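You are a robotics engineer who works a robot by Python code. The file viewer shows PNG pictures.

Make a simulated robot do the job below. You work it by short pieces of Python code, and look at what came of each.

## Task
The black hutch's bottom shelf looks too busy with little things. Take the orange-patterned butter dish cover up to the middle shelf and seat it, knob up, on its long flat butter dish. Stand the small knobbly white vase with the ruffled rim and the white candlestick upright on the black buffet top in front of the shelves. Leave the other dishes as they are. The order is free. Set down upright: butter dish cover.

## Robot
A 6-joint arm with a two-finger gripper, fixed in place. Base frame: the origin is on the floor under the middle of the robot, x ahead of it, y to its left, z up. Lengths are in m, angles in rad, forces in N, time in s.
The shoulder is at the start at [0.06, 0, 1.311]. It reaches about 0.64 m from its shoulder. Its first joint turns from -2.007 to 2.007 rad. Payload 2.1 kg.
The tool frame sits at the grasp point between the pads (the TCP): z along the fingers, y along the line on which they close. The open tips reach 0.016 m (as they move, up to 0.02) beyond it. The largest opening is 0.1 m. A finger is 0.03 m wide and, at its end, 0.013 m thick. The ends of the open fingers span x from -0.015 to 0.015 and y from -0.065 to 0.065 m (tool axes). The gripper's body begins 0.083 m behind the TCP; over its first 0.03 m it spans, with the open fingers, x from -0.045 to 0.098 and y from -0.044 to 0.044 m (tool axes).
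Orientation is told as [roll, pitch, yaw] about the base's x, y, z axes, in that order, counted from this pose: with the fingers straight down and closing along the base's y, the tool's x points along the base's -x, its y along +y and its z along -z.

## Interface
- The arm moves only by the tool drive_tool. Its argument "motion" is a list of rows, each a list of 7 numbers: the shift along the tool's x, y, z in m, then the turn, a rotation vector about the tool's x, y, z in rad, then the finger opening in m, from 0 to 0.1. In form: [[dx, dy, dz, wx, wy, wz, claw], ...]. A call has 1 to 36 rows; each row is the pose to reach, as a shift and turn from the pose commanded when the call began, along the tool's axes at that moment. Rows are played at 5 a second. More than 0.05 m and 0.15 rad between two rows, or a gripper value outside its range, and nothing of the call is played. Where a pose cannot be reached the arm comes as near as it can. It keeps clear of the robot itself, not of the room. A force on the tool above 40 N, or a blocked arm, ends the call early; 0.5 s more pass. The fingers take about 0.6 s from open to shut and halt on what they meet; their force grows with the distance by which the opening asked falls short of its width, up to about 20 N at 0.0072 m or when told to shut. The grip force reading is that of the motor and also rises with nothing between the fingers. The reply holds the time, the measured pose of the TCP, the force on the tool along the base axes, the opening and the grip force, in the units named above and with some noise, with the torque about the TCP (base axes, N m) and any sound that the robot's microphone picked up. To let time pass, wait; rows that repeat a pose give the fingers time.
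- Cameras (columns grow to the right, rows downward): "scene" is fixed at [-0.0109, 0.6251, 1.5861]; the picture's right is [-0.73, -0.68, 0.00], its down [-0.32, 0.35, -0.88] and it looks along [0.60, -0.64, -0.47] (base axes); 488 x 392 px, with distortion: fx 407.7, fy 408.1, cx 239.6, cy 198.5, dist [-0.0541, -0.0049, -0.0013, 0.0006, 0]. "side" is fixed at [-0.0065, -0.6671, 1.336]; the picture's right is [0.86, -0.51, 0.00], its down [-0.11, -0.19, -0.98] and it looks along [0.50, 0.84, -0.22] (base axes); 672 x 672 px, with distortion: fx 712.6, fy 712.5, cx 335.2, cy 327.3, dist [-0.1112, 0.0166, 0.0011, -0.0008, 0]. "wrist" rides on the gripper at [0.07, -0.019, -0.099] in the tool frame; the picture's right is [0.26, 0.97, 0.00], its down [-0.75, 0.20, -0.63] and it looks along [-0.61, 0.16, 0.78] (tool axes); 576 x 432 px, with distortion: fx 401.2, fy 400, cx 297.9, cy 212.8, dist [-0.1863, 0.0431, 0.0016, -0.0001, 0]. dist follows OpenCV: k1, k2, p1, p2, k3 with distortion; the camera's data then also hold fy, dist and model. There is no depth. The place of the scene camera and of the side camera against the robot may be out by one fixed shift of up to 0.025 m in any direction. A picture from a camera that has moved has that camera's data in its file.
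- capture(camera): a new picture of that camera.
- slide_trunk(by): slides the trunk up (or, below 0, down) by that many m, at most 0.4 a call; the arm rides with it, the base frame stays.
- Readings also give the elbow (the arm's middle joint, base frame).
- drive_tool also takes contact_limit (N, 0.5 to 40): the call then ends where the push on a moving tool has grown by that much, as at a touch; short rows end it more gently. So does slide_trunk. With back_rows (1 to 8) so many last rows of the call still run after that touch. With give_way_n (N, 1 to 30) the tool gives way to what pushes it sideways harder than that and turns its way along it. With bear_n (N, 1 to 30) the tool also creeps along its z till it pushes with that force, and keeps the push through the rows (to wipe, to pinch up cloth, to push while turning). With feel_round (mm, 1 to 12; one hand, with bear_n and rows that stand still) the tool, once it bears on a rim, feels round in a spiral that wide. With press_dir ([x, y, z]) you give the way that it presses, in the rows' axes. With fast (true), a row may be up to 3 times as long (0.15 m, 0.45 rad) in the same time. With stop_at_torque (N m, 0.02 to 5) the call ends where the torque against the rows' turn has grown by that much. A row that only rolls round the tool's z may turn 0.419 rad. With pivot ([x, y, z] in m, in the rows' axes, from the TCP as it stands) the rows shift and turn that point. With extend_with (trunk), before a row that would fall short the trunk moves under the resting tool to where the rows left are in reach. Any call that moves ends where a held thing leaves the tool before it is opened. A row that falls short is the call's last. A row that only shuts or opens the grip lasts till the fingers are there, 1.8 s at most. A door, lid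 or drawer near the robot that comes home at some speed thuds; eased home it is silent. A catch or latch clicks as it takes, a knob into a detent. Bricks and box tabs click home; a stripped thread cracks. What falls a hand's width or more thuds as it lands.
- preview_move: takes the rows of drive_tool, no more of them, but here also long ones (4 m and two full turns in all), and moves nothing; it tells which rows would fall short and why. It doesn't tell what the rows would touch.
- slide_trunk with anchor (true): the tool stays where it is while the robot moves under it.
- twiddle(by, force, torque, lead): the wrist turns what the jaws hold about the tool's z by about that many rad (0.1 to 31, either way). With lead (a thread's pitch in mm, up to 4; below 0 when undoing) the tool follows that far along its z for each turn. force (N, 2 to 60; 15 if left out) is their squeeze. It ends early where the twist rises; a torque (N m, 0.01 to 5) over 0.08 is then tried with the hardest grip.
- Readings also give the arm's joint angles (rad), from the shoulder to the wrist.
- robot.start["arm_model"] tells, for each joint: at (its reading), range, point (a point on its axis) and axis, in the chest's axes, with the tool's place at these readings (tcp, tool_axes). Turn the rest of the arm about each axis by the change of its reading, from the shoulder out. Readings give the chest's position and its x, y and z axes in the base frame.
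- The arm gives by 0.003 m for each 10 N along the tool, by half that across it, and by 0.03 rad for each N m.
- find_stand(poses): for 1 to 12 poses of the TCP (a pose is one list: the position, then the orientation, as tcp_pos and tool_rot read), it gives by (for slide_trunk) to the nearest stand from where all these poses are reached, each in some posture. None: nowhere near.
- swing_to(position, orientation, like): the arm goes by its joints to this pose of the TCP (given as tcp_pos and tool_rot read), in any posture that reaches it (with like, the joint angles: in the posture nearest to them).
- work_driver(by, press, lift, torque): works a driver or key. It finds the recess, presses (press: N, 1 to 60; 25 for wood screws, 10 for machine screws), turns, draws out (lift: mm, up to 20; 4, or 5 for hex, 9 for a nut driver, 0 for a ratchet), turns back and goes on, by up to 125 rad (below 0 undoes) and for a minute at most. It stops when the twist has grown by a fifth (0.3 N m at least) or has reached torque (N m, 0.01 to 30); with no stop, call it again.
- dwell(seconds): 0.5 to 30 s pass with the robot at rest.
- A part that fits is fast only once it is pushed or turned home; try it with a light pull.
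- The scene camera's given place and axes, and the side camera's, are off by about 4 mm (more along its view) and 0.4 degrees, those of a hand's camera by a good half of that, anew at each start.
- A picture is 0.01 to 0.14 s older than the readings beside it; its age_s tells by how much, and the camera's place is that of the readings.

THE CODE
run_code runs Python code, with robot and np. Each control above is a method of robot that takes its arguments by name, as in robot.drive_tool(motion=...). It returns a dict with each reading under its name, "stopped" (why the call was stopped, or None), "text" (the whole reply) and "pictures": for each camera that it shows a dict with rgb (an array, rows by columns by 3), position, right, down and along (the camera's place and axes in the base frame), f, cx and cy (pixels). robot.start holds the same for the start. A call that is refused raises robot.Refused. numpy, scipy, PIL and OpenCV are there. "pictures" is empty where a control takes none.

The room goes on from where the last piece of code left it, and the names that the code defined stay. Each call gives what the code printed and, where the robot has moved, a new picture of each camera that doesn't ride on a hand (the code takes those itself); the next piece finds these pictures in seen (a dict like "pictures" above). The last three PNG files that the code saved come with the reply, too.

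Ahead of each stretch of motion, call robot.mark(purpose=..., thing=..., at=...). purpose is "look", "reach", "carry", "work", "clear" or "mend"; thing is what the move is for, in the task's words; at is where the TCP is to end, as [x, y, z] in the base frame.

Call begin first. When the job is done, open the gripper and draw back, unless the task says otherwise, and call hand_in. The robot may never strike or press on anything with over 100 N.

Request:
begin()

```text
The code runs in /workdir/runs/start0.
time_s: 0.0
tcp_pos: [0.2167, 0.1811, 1.4049]
tool_rot: [0.0, 0.0, -0.002]
wrist_force: [0.6, -0.4, 0.5]
ft_torque: [0.02, 0.01, 0.01]
width: 0.1001
grasp_force: 0.0
joint angles: [-0.857, 0.15, 0.0, 1.045, 0.0, 1.948, 0.857]
elbow: [0.0995, 0.0477, 1.5233]
trunk travel left (down, up): [-0.946, 0.044]
chest position: [0.001, -0.0001, 1.3108]
chest axes: [[1.0, -0.0002, 0.0], [0.0002, 1.0, -0.0002], [0.0, 0.0002, 1.0]]
at 0 s; pictures: scene, side
```

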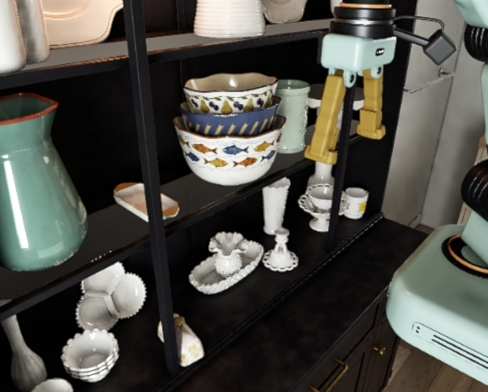

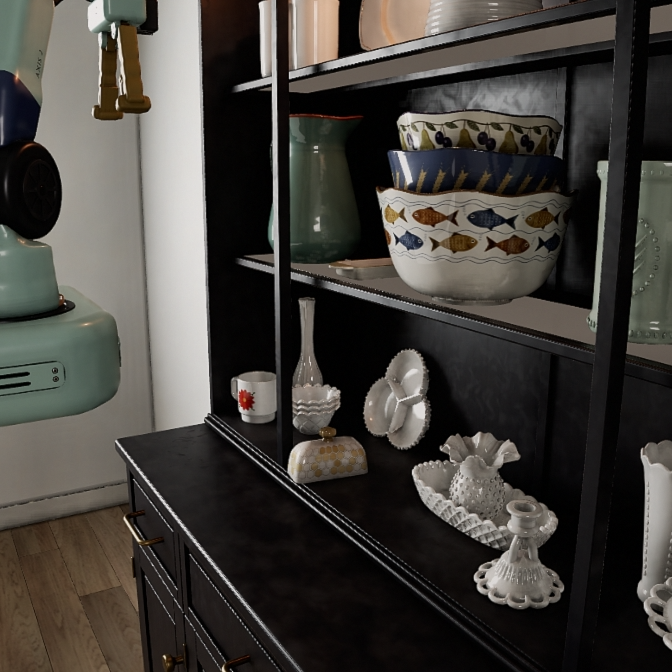

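```python
import numpy as np, cv2, json
from PIL import Image
s=robot.start
for k,v in s.items():
    if k!='pictures': print(k, v)
for c,p in s['pictures'].items():
    print(c,{k:v for k,v in p.items() if k!='rgb'})
def save(rgb,name,scale=1,box=None,gamma=1.0):
    im=np.array(rgb)
    if gamma!=1.0: im=(255*(im/255.)**gamma).astype(np.uint8)
    if box: im=im[box[1]:box[3],box[0]:box[2]]
    if scale!=1: im=cv2.resize(im,None,fx=scale,fy=scale,interpolation=cv2.INTER_CUBIC)
    Image.fromarray(im).save(name)
save(s['pictures']['scene']['rgb'],'a.png',3,gamma=0.6)
save(s['pictures']['side']['rgb'],'b.png',2,gamma=0.6)
w=robot.capture(camera='wrist')
print(w['text'])
save(w['pictures']['wrist']['rgb'],'c.png',2,gamma=0.6)
print({k:v for k,v in w['pictures']['wrist'].items() if k!='rgb'})
```

```text
stopped None
text time_s: 0.0
tcp_pos: [0.2167, 0.1811, 1.4049]
tool_rot: [0.0, 0.0, -0.002]
wrist_force: [0.6, -0.4, 0.5]
ft_torque: [0.02, 0.01, 0.01]
width: 0.1001
grasp_force: 0.0
joint angles: [-0.857, 0.15, 0.0, 1.045, 0.0, 1.948, 0.857]
elbow: [0.0995, 0.0477, 1.5233]
trunk travel left (down, up): [-0.946, 0.044]
chest position: [0.001, -0.0001, 1.3108]
chest axes: [[1.0, -0.0002, 0.0], [0.0002, 1.0, -0.0002], [0.0, 0.0002, 1.0]]
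time_s 0.0
tcp_pos [0.2167, 0.1811, 1.4049]
tool_rot [0.0, 0.0, -0.002]
wrist_force [0.6, -0.4, 0.5]
ft_torque [0.02, 0.01, 0.01]
width 0.1001
grasp_force 0.0
joint angles [-0.857, 0.15, 0.0, 1.045, 0.0, 1.948, 0.857]
elbow [0.0995, 0.0477, 1.5233]
trunk travel left (down, up) [-0.946, 0.044]
chest position [0.001, -0.0001, 1.3108]
chest axes [[1.0, -0.0002, 0.0], [0.0002, 1.0, -0.0002], [0.0, 0.0002, 1.0]]
arm_model {'at': [-0.85661, 0.14975, 0.0, 1.04458, 0.0, 1.94709, 0.85696], 'range': [[-1.95477, 1.95477], [-0.31416, 2.70526], [0.0, 0.0], [0.03491, 2.56563], [-2.86234, 2.86234], [-2.00713, 2.00713], [-3.00197, 3.00197]], 'point': [[0.06, -0.0003, -0.1], [0.06, -0.0003, 0.0], [0.0664, 0.0071, 0.0648], [0.1008, 0.0467, 0.2115], [0.1329, 0.0837, 0.2631], [0.2164, 0.18, 0.3135], [0.2164, 0.1801, 0.2435]], 'axis': [[0.0, 0.0002, -1.0], [-0.7557, 0.655, 0.0002], [0.0, 0.0, 0.0], [-0.7557, 0.655, 0.0002], [0.6091, 0.7027, 0.3677], [-0.7557, 0.655, 0.0002], [0.0, 0.0003, -1.0]], 'slides': [False, False, False, False, False, False, False], 'tcp': [0.2164, 0.1801, 0.0935], 'tool_axes': [[-1.0, 0.0003, 0.0], [0.0003, 1.0, 0.0003], [0.0, 0.0003, -1.0]]}
scene {'position': array([-0.0109,  0.6251,  1.5861]), 'right': array([-0.7299, -0.6836,  0.    ]), 'down': array([-0.3237,  0.3456, -0.8808]), 'along': array([ 0.6021, -0.6429, -0.4735]), 'f': 407.7, 'cx': 239.6, 'cy': 198.5, 'fy': 408.1, 'dist': array([-0.0541, -0.0049, -0.0013,  0.0006,  0.    ]), 'model': 'radial', 'age_s': 0.033}
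wrist {'position': array([0.1464, 0.1646, 1.5038]), 'right': array([-0.258 ,  0.9661,  0.0017]), 'down': array([0.7498, 0.1992, 0.6309]), 'along': array([ 0.6092,  0.1641, -0.7758]), 'f': 401.2, 'cx': 297.9, 'cy': 212.8, 'fy': 400.0, 'dist': array([-1.863e-01,  4.310e-02,  1.600e-03, -1.000e-04,  0.000e+00]), 'model': 'radial', 'age_s': 0.044}
side {'position': array([-0.0065, -0.6671,  1.336 ]), 'right': array([ 0.858 , -0.5137,  0.    ]), 'down': array([-0.1135, -0.1895, -0.9753]), 'along': array([ 0.501 ,  0.8368, -0.2209]), 'f': 712.6, 'cx': 335.2, 'cy': 327.3, 'fy': 712.5, 'dist': array([-0.1112,  0.0166,  0.0011, -0.0008,  0.    ]), 'model': 'radial', 'age_s': 0.031}
taken
{'position': array([0.1464, 0.1646, 1.5038]), 'right': array([-0.258 ,  0.9661,  0.0017]), 'down': array([0.7498, 0.1992, 0.6309]), 'along': array([ 0.6092,  0.1641, -0.7758]), 'f': 401.2, 'cx': 297.9, 'cy': 212.8, 'fy': 400.0, 'dist': array([-1.863e-01,  4.310e-02,  1.600e-03, -1.000e-04,  0.000e+00]), 'model': 'radial', 'age_s': 0.044}
at 0 s; pictures: a.png, b.png, c.png
```

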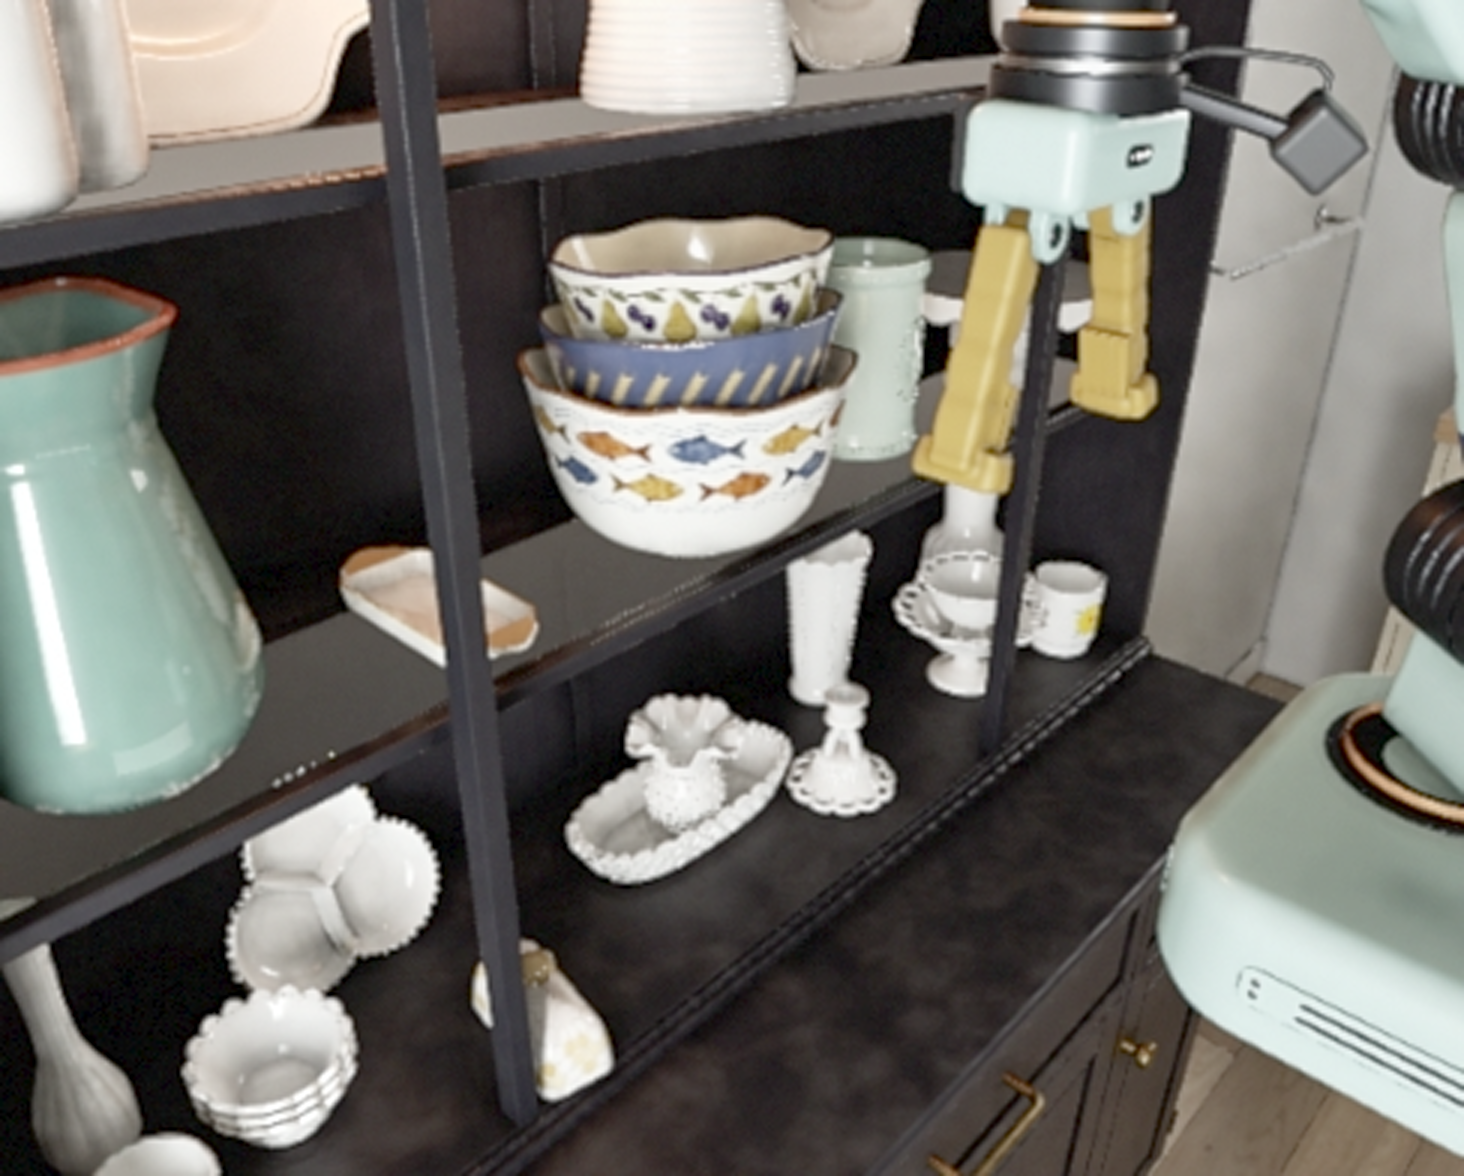

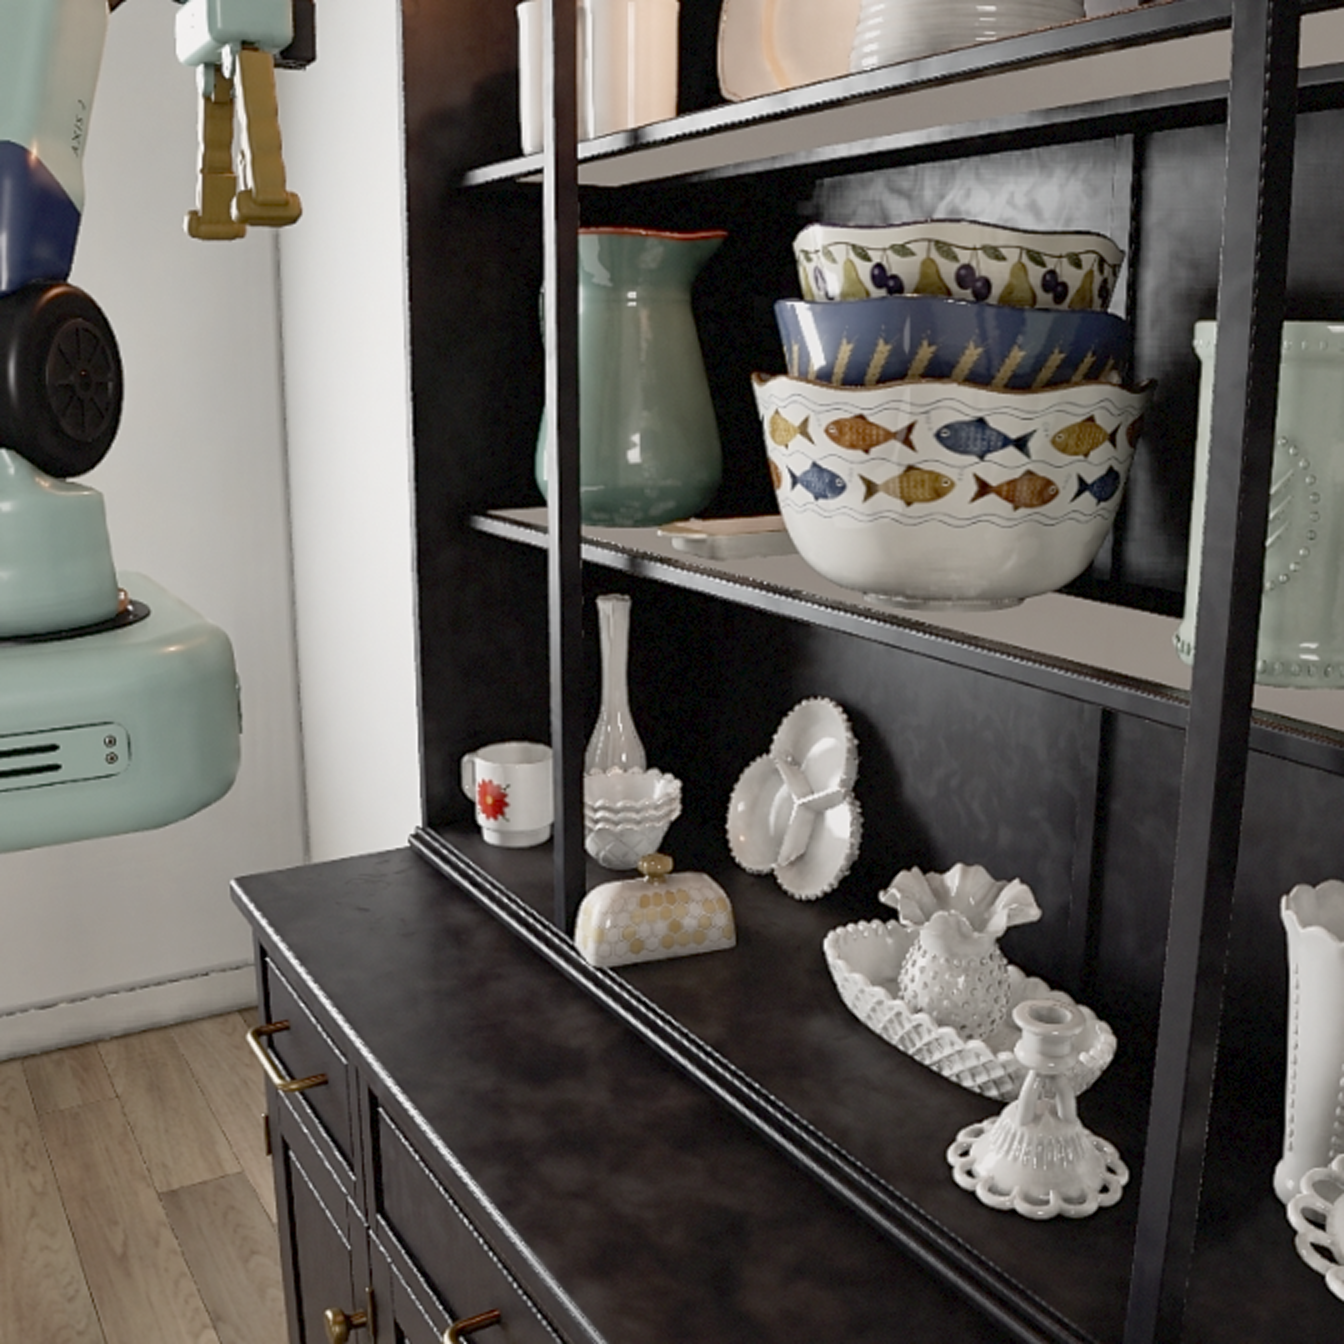

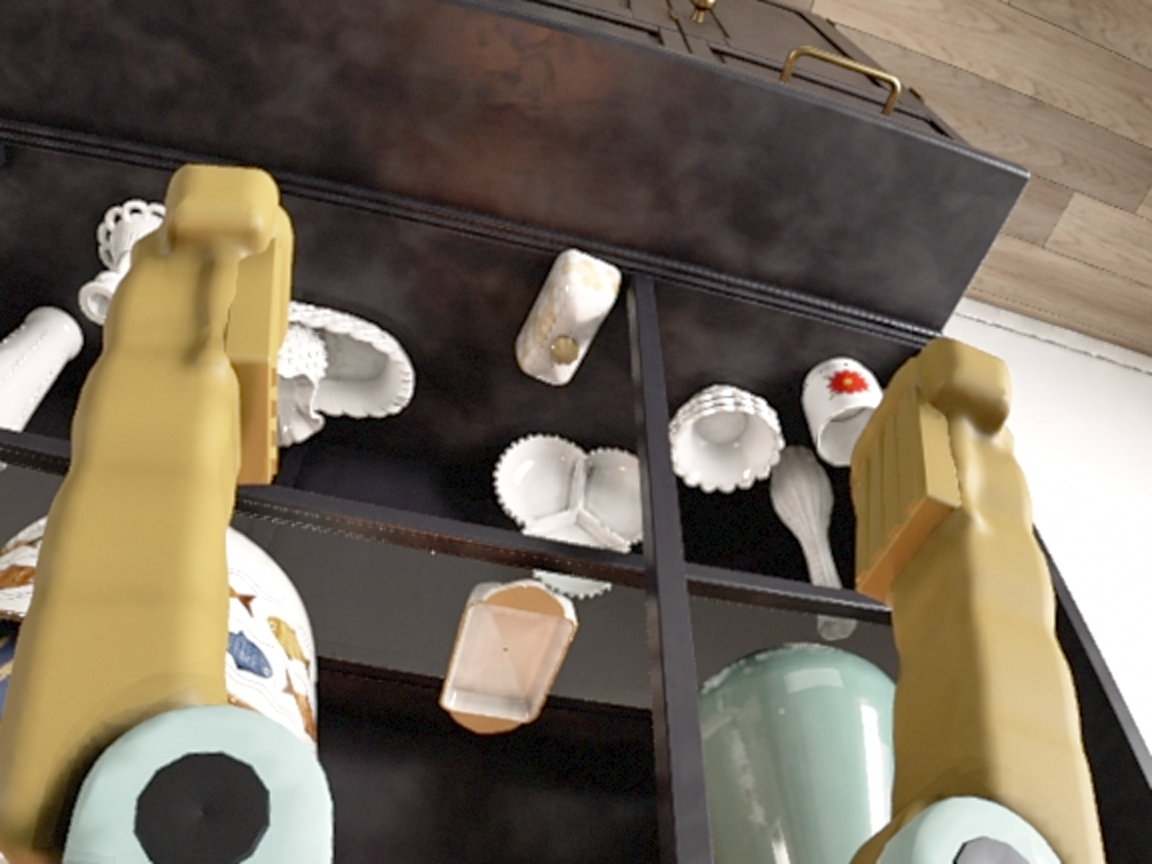

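```python
from scipy.spatial.transform import Rotation as Rot
from scipy.optimize import least_squares
def camK(c): return np.array([[c['f'],0,c['cx']],[0,c['fy'],c['cy']],[0,0,1.]])
def camR(c):
    R=np.array([c['right'],c['down'],c['along']],float)
    U,_,Vt=np.linalg.svd(R); return U@Vt
def ray(c,u,v):
    p=cv2.undistortPointsIter(np.array([[[u,v]]],float),camK(c),np.array(c['dist'],float),None,None,(cv2.TERM_CRITERIA_COUNT|cv2.TERM_CRITERIA_EPS,100,1e-10))[0,0]
    d=camR(c).T@np.array([p[0],p[1],1.]); return np.array(c['position'],float),d/np.linalg.norm(d)
def proj(c,P):
    P=np.atleast_2d(np.array(P,float))
    Q=(P-np.array(c['position']))@camR(c).T
    uv,_=cv2.projectPoints(Q,np.zeros(3),np.zeros(3),camK(c),np.array(c['dist'],float))
    return uv.reshape(-1,2)
def tri(obs,verbose=True):
    A=np.zeros((3,3));b=np.zeros(3)
    for c,u,v in obs:
        o,d=ray(c,u,v);M=np.eye(3)-np.outer(d,d);A+=M;b+=M@o
    P=np.linalg.solve(A,b)
    res=[np.round(proj(c,P)[0]-[u,v],1) for c,u,v in obs]
    if verbose: print(np.round(P,4),res)
    return P
def onz(c,u,v,z):
    o,d=ray(c,u,v); return o+d*(z-o[2])/d[2]
def onx(c,u,v,x):
    o,d=ray(c,u,v); return o+d*(x-o[0])/d[0]
def crop(c,box,scale,name,gamma=0.7,pts=None,step=10,lines=None):
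    im=np.array(c['rgb'])
    im=(255*(im/255.)**gamma).astype(np.uint8)
    x0,y0,x1,y1=box
    im=im[y0:y1,x0:x1]
    im=cv2.resize(im,None,fx=scale,fy=scale,interpolation=cv2.INTER_CUBIC)
    im=np.ascontiguousarray(im)
    f=lambda u,v:(int(round((u-x0+0.5)*scale-0.5)),int(round((v-y0+0.5)*scale-0.5)))
    for u in range((x0//step+1)*step,x1,step):
        p=f(u,y0)[0]; cv2.line(im,(p,0),(p,8),(0,255,0),1); cv2.putText(im,str(u),(p-12,20),0,0.4,(0,255,0),1)
    for v in range((y0//step+1)*step,y1,step):
        p=f(x0,v)[1]; cv2.line(im,(0,p),(8,p),(0,255,0),1); cv2.putText(im,str(v),(10,p+4),0,0.4,(0,255,0),1)
    if pts is not None:
        for u,v in pts: cv2.circle(im,f(u,v),2,(255,0,0),-1)
    if lines is not None:
        for L in lines:
            cv2.polylines(im,[np.array([f(u,v) for u,v in L],np.int32)],False,(255,0,255),1,cv2.LINE_AA)
    if name: Image.fromarray(im).save(name)
    return im
SC0=s['pictures']['scene'];SD0=s['pictures']['side'];W0=w['pictures']['wrist']
np.set_printoptions(precision=4,suppress=True,linewidth=150)
# rough
print('knob');tri([(SC0,179,321),(SD0,327.5,432),(W0,282,174.5)])
print('candle top');tri([(SC0,282,231),(SD0,524,508),(W0,48,151)])
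print('candle base');tri([(SC0,280.5,260),(SD0,519,584)])
print('vase top');tri([(SC0,227,242),(SD0,480,448)])
print('vase belly');tri([(SC0,228,263),(SD0,477,490)])
print('buffet corner');tri([(SD0,116,440),(W0,514,88)])
crop(SC0,(140,200,320,380),6,'a.png')
crop(SD0,(270,380,600,630),4,'b.png',step=20)
crop(W0,(200,100,360,380),4,'c.png',step=20)
```

```text
knob
[0.525  0.2398 0.9311] [array([1.9, 1.8]), array([ 1.4, -0.9]), array([0.7, 2. ])]
candle top
[ 0.5511 -0.1542  0.9656] [array([1.6, 1.8]), array([ 2. , -2.3]), array([0.6, 2.2])]
candle base
[ 0.5537 -0.1538  0.8667] [array([0.5, 1.1]), array([ 2. , -2.3])]
vase top
[ 0.6211 -0.0034  0.9718] [array([0.6, 1.7]), array([ 2.1, -2.9])]
vase belly
[ 0.6189 -0.0024  0.9078] [array([0.3, 0.7]), array([ 0.9, -1.2])]
buffet corner
[0.2813 0.6099 0.8379] [array([ 1.5, -0.3]), array([ 0.9, -1.3])]
at 0 s; pictures: a.png, b.png, c.png
```

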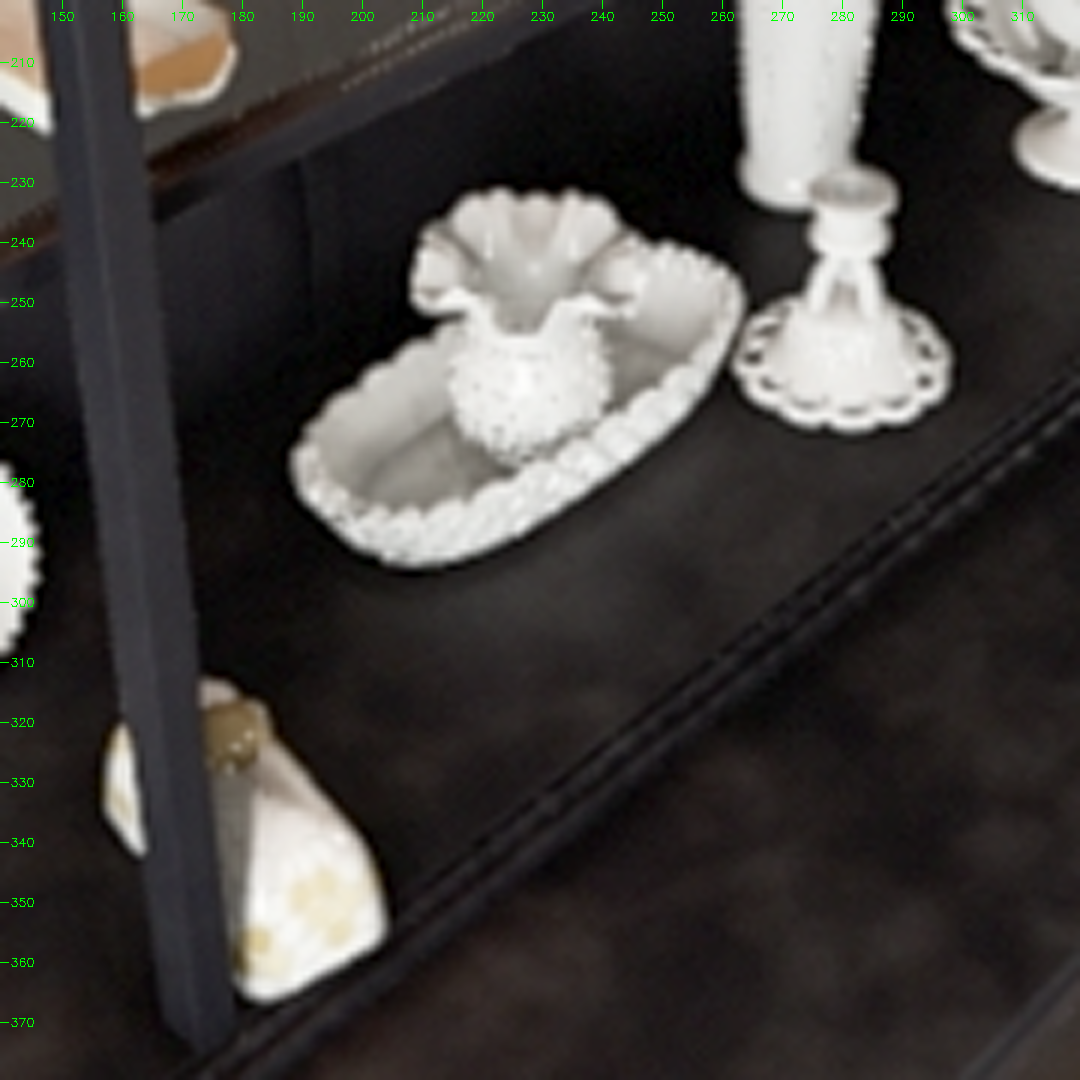

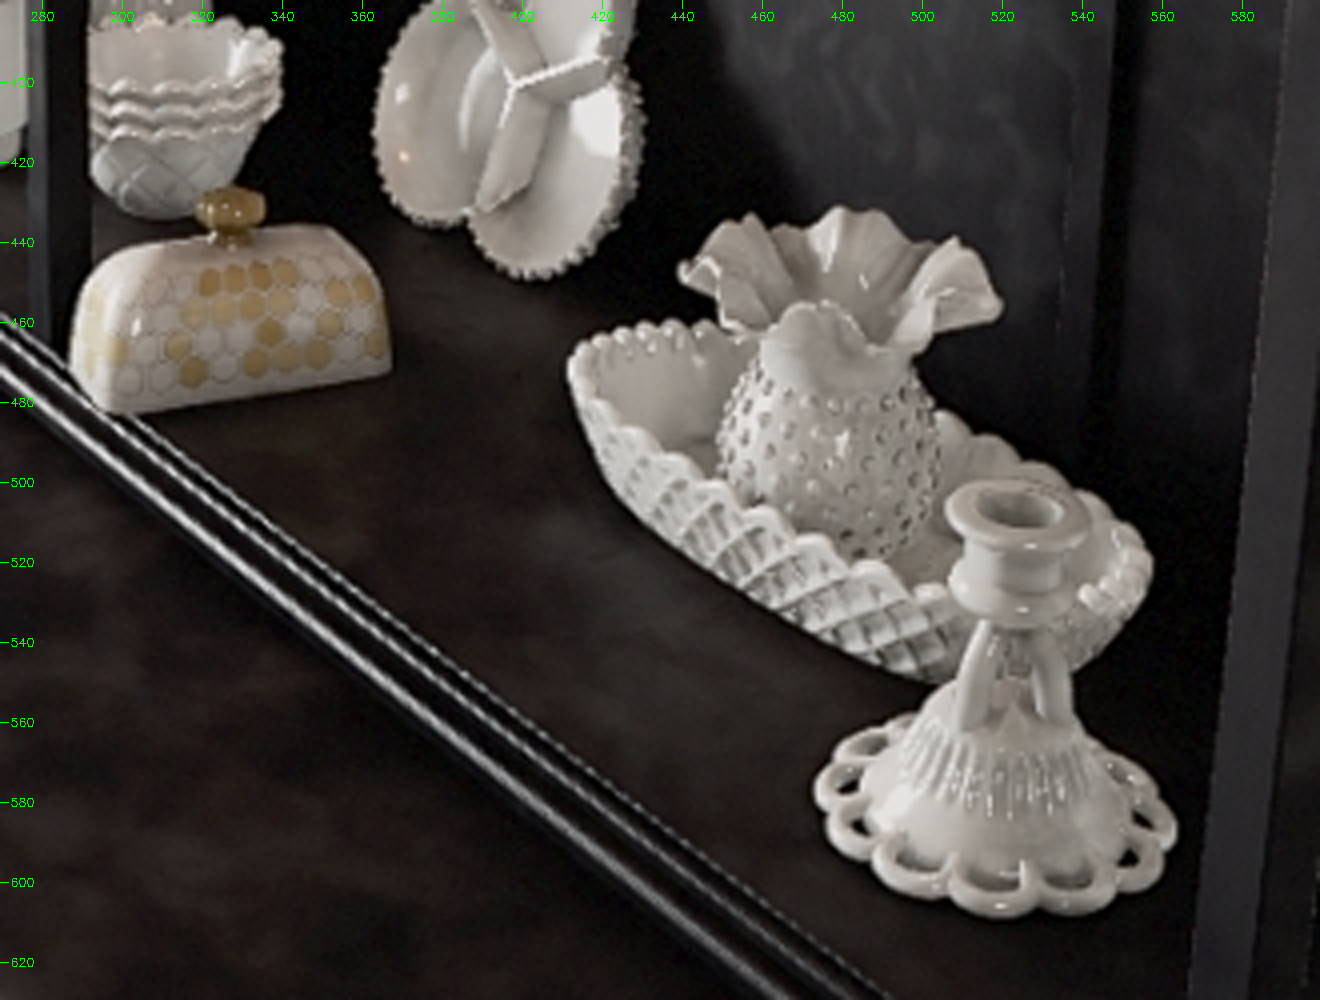

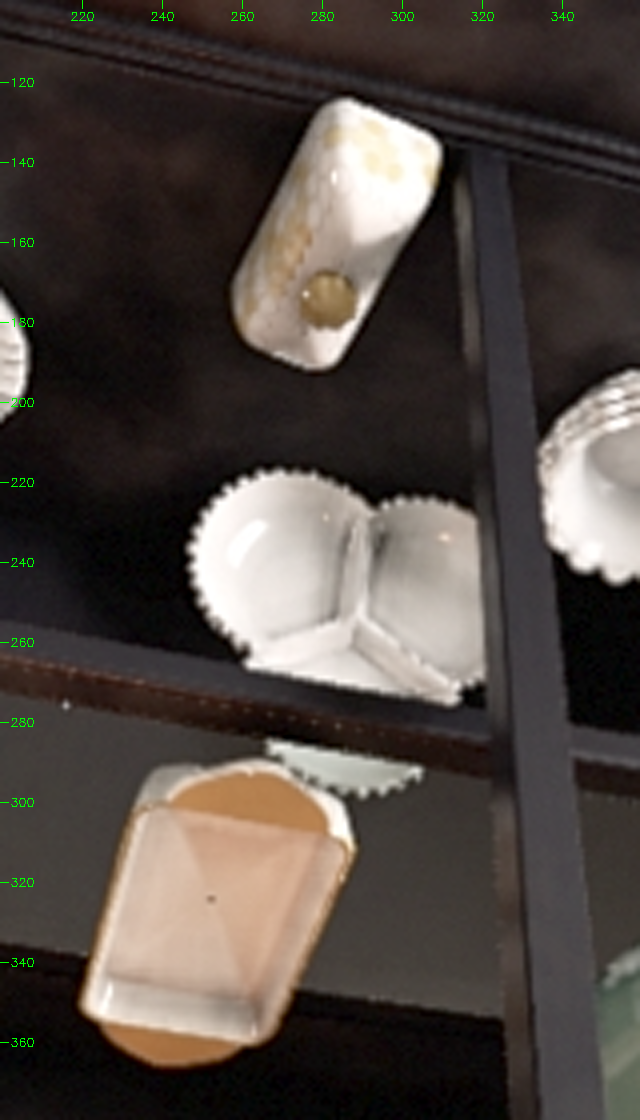

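```python
def toolR(rot):
    return Rot.from_euler('xyz',rot).as_matrix()@np.diag([-1.,1,-1])
R0=toolR(s['tool_rot']);p0=np.array(s['tcp_pos'])
tips=[p0+R0@np.array([x,y,0.016]) for x in(-0.015,0.015) for y in(-0.065,-0.05,0.05,0.065)]
a=crop(SC0,(290,60,410,180),7,None,pts=proj(SC0,tips))
b=crop(SD0,(70,10,190,130),7,None,pts=proj(SD0,tips))
Image.fromarray(np.hstack([a,b])).save('a.png')
a=crop(SC0,(100,160,220,240),8,None)
b=crop(SD0,(310,230,430,310),8,None)
Image.fromarray(np.vstack([a,b])).save('b.png')
crop(W0,(205,275,305,380),9,'c.png')
```

```text
at 0 s; pictures: a.png, b.png, c.png
```

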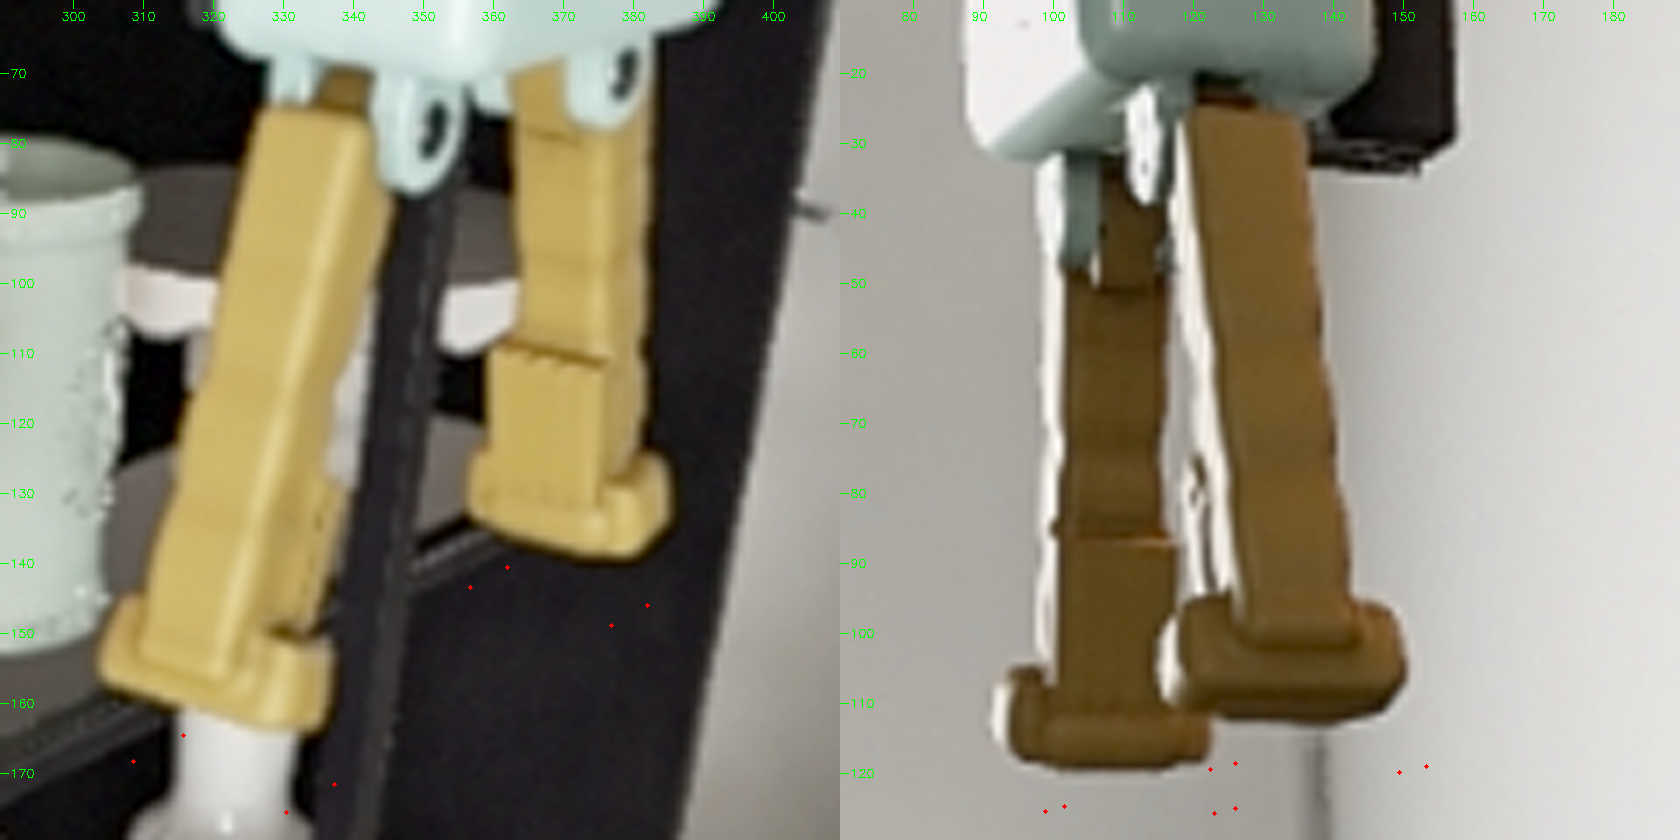

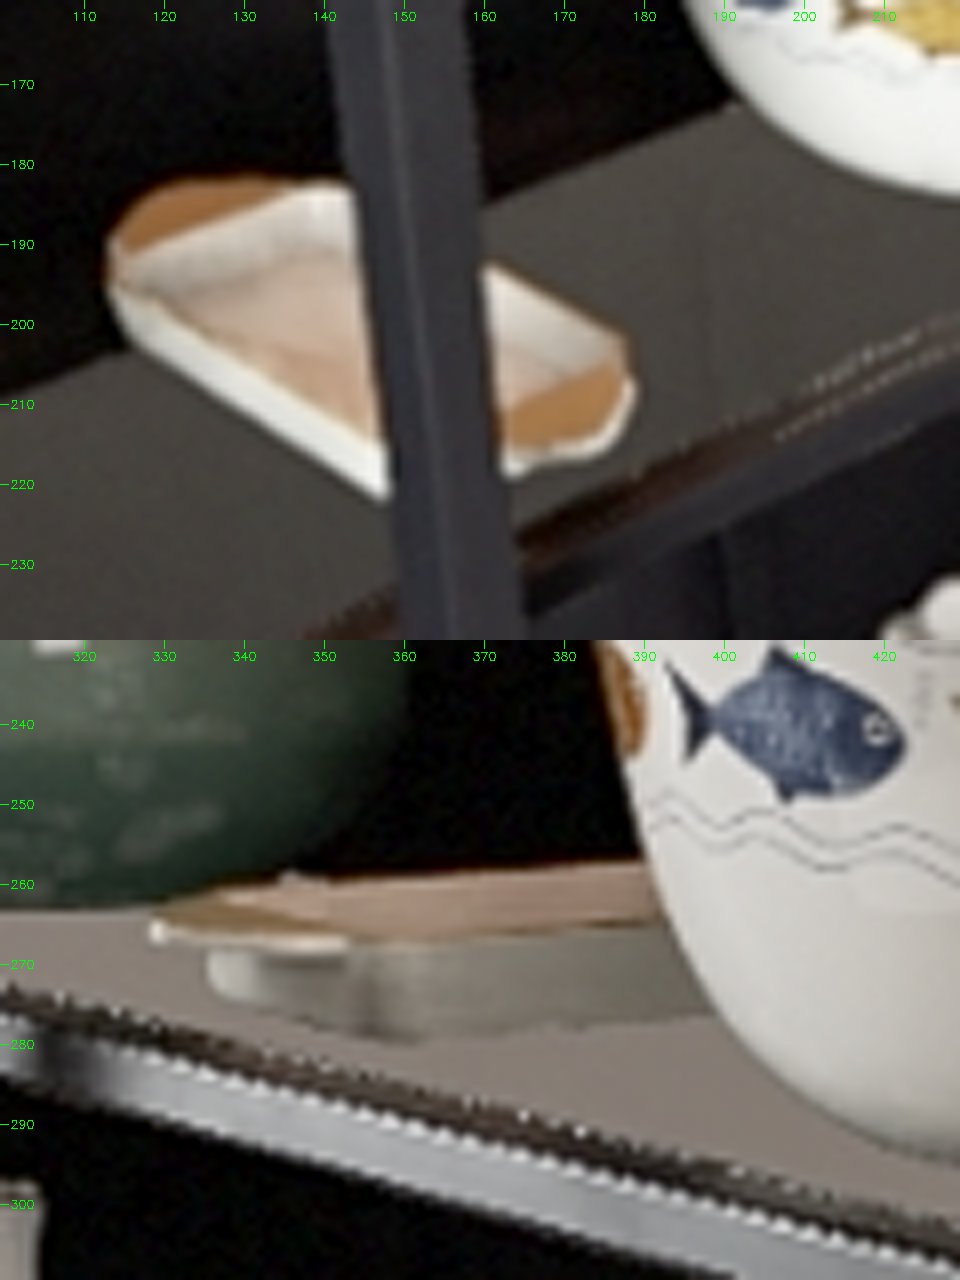

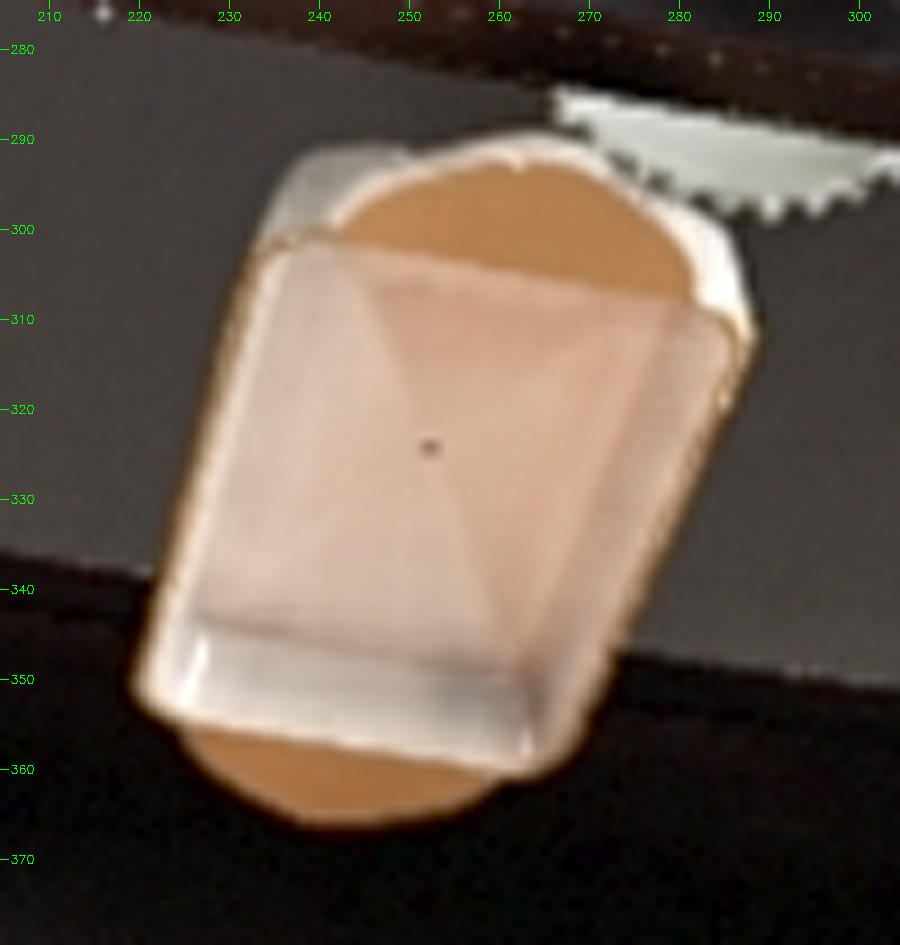

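```python
crop(W0,(0,0,300,260),4,'a.png',step=20,gamma=0.55)
crop(W0,(280,0,576,340),4,'b.png',step=20,gamma=0.55)
crop(SD0,(100,230,440,600),4,'c.png',step=20,gamma=0.55)
```

```text
at 0 s; pictures: a.png, b.png, c.png
```

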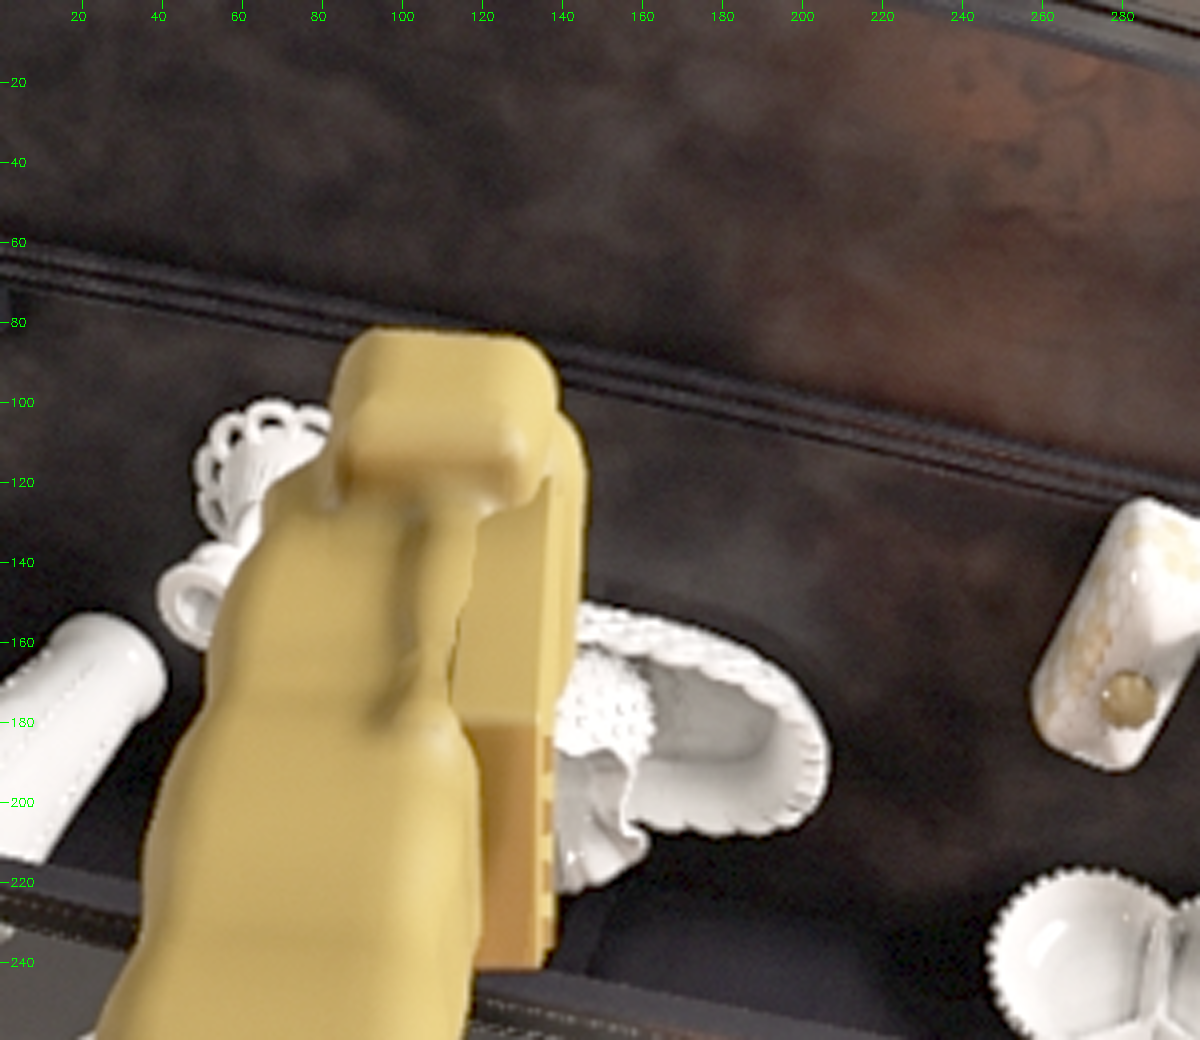

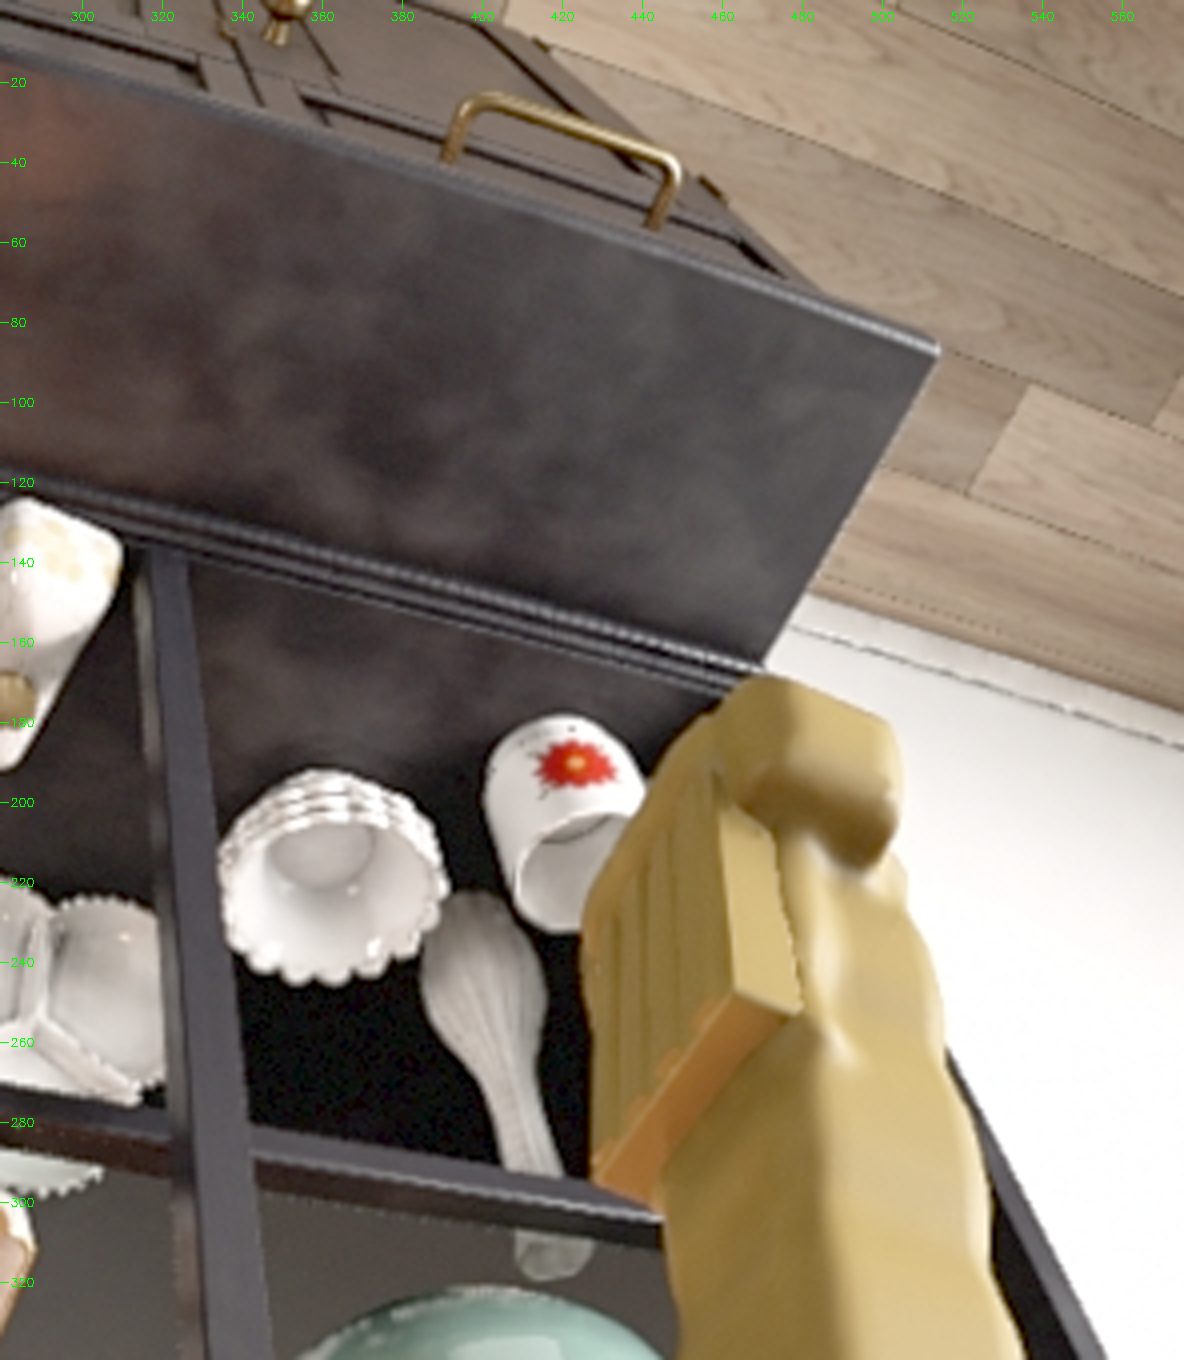

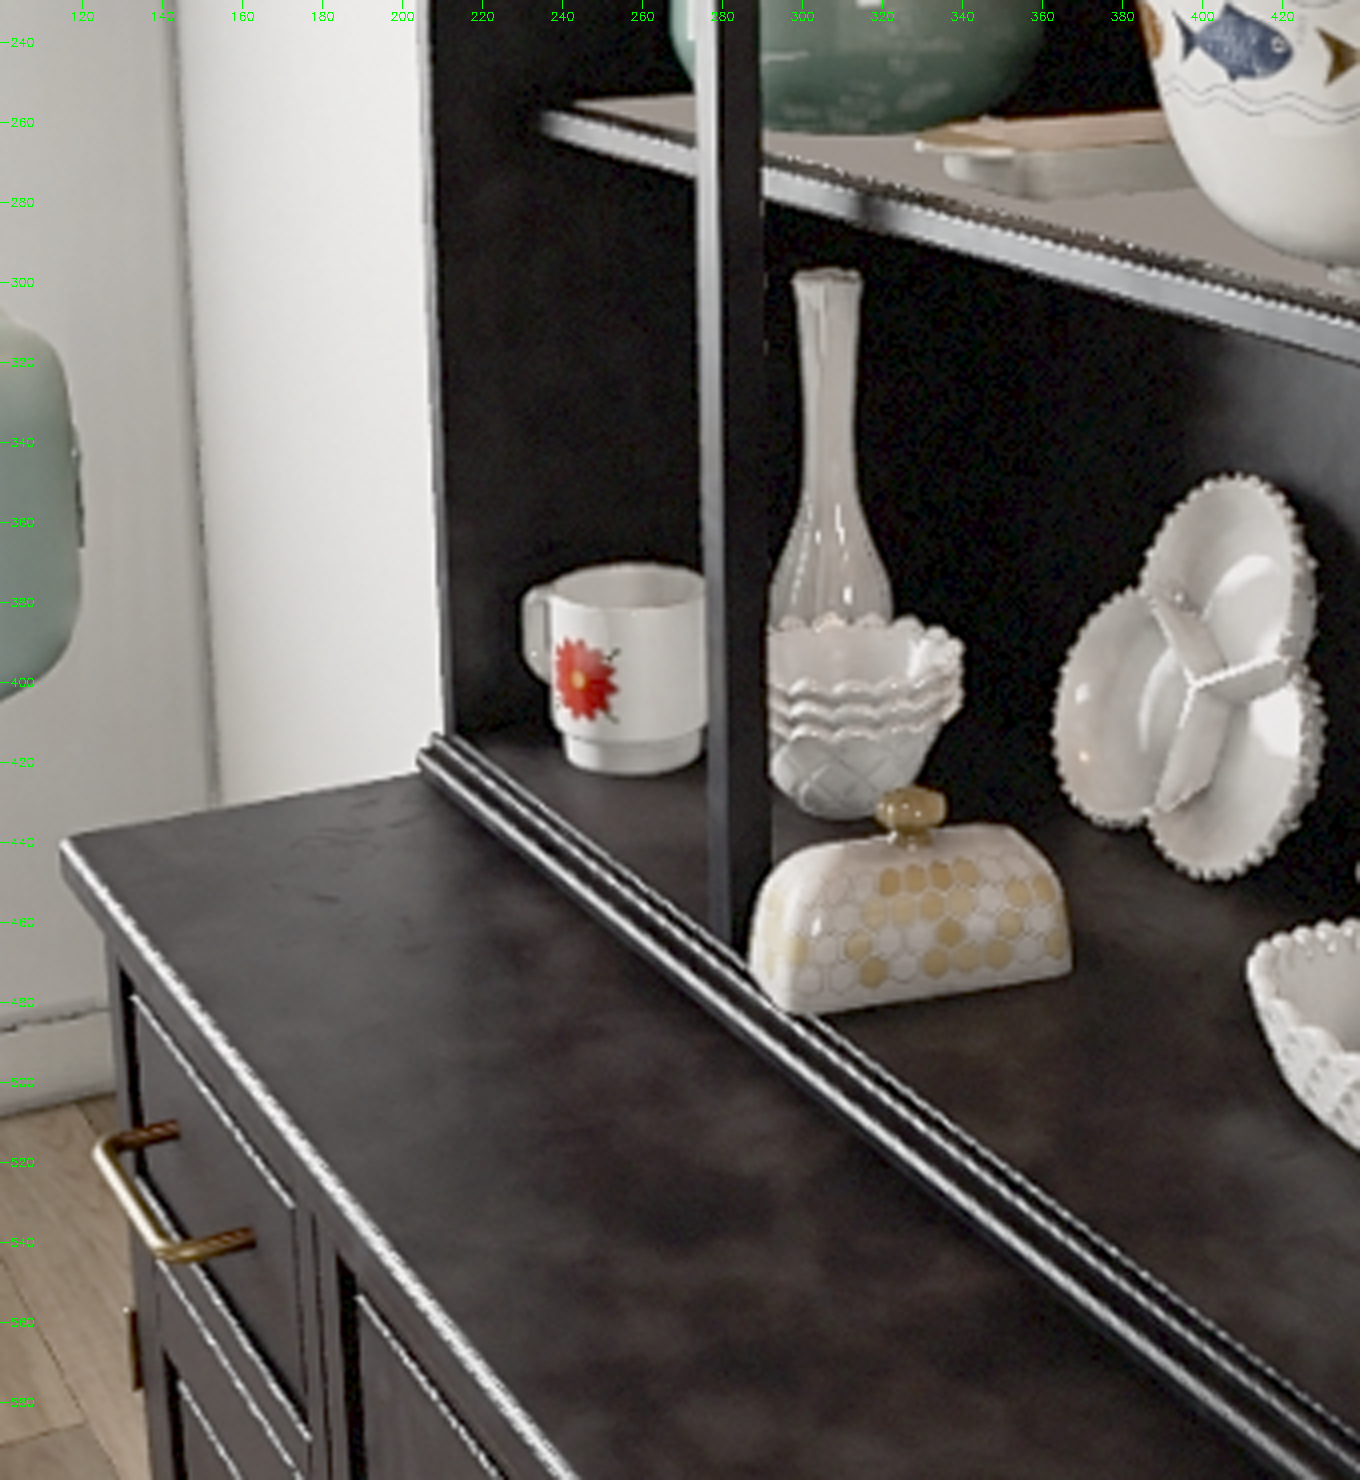

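```python
crop(SC0,(0,180,260,392),5,'a.png',step=20,gamma=0.55)
crop(SC0,(230,130,488,392),5,'b.png',step=20,gamma=0.55)
crop(SD0,(360,0,672,420),3,'c.png',step=20,gamma=0.55)
```

```text
at 0 s; pictures: a.png, b.png, c.png
```

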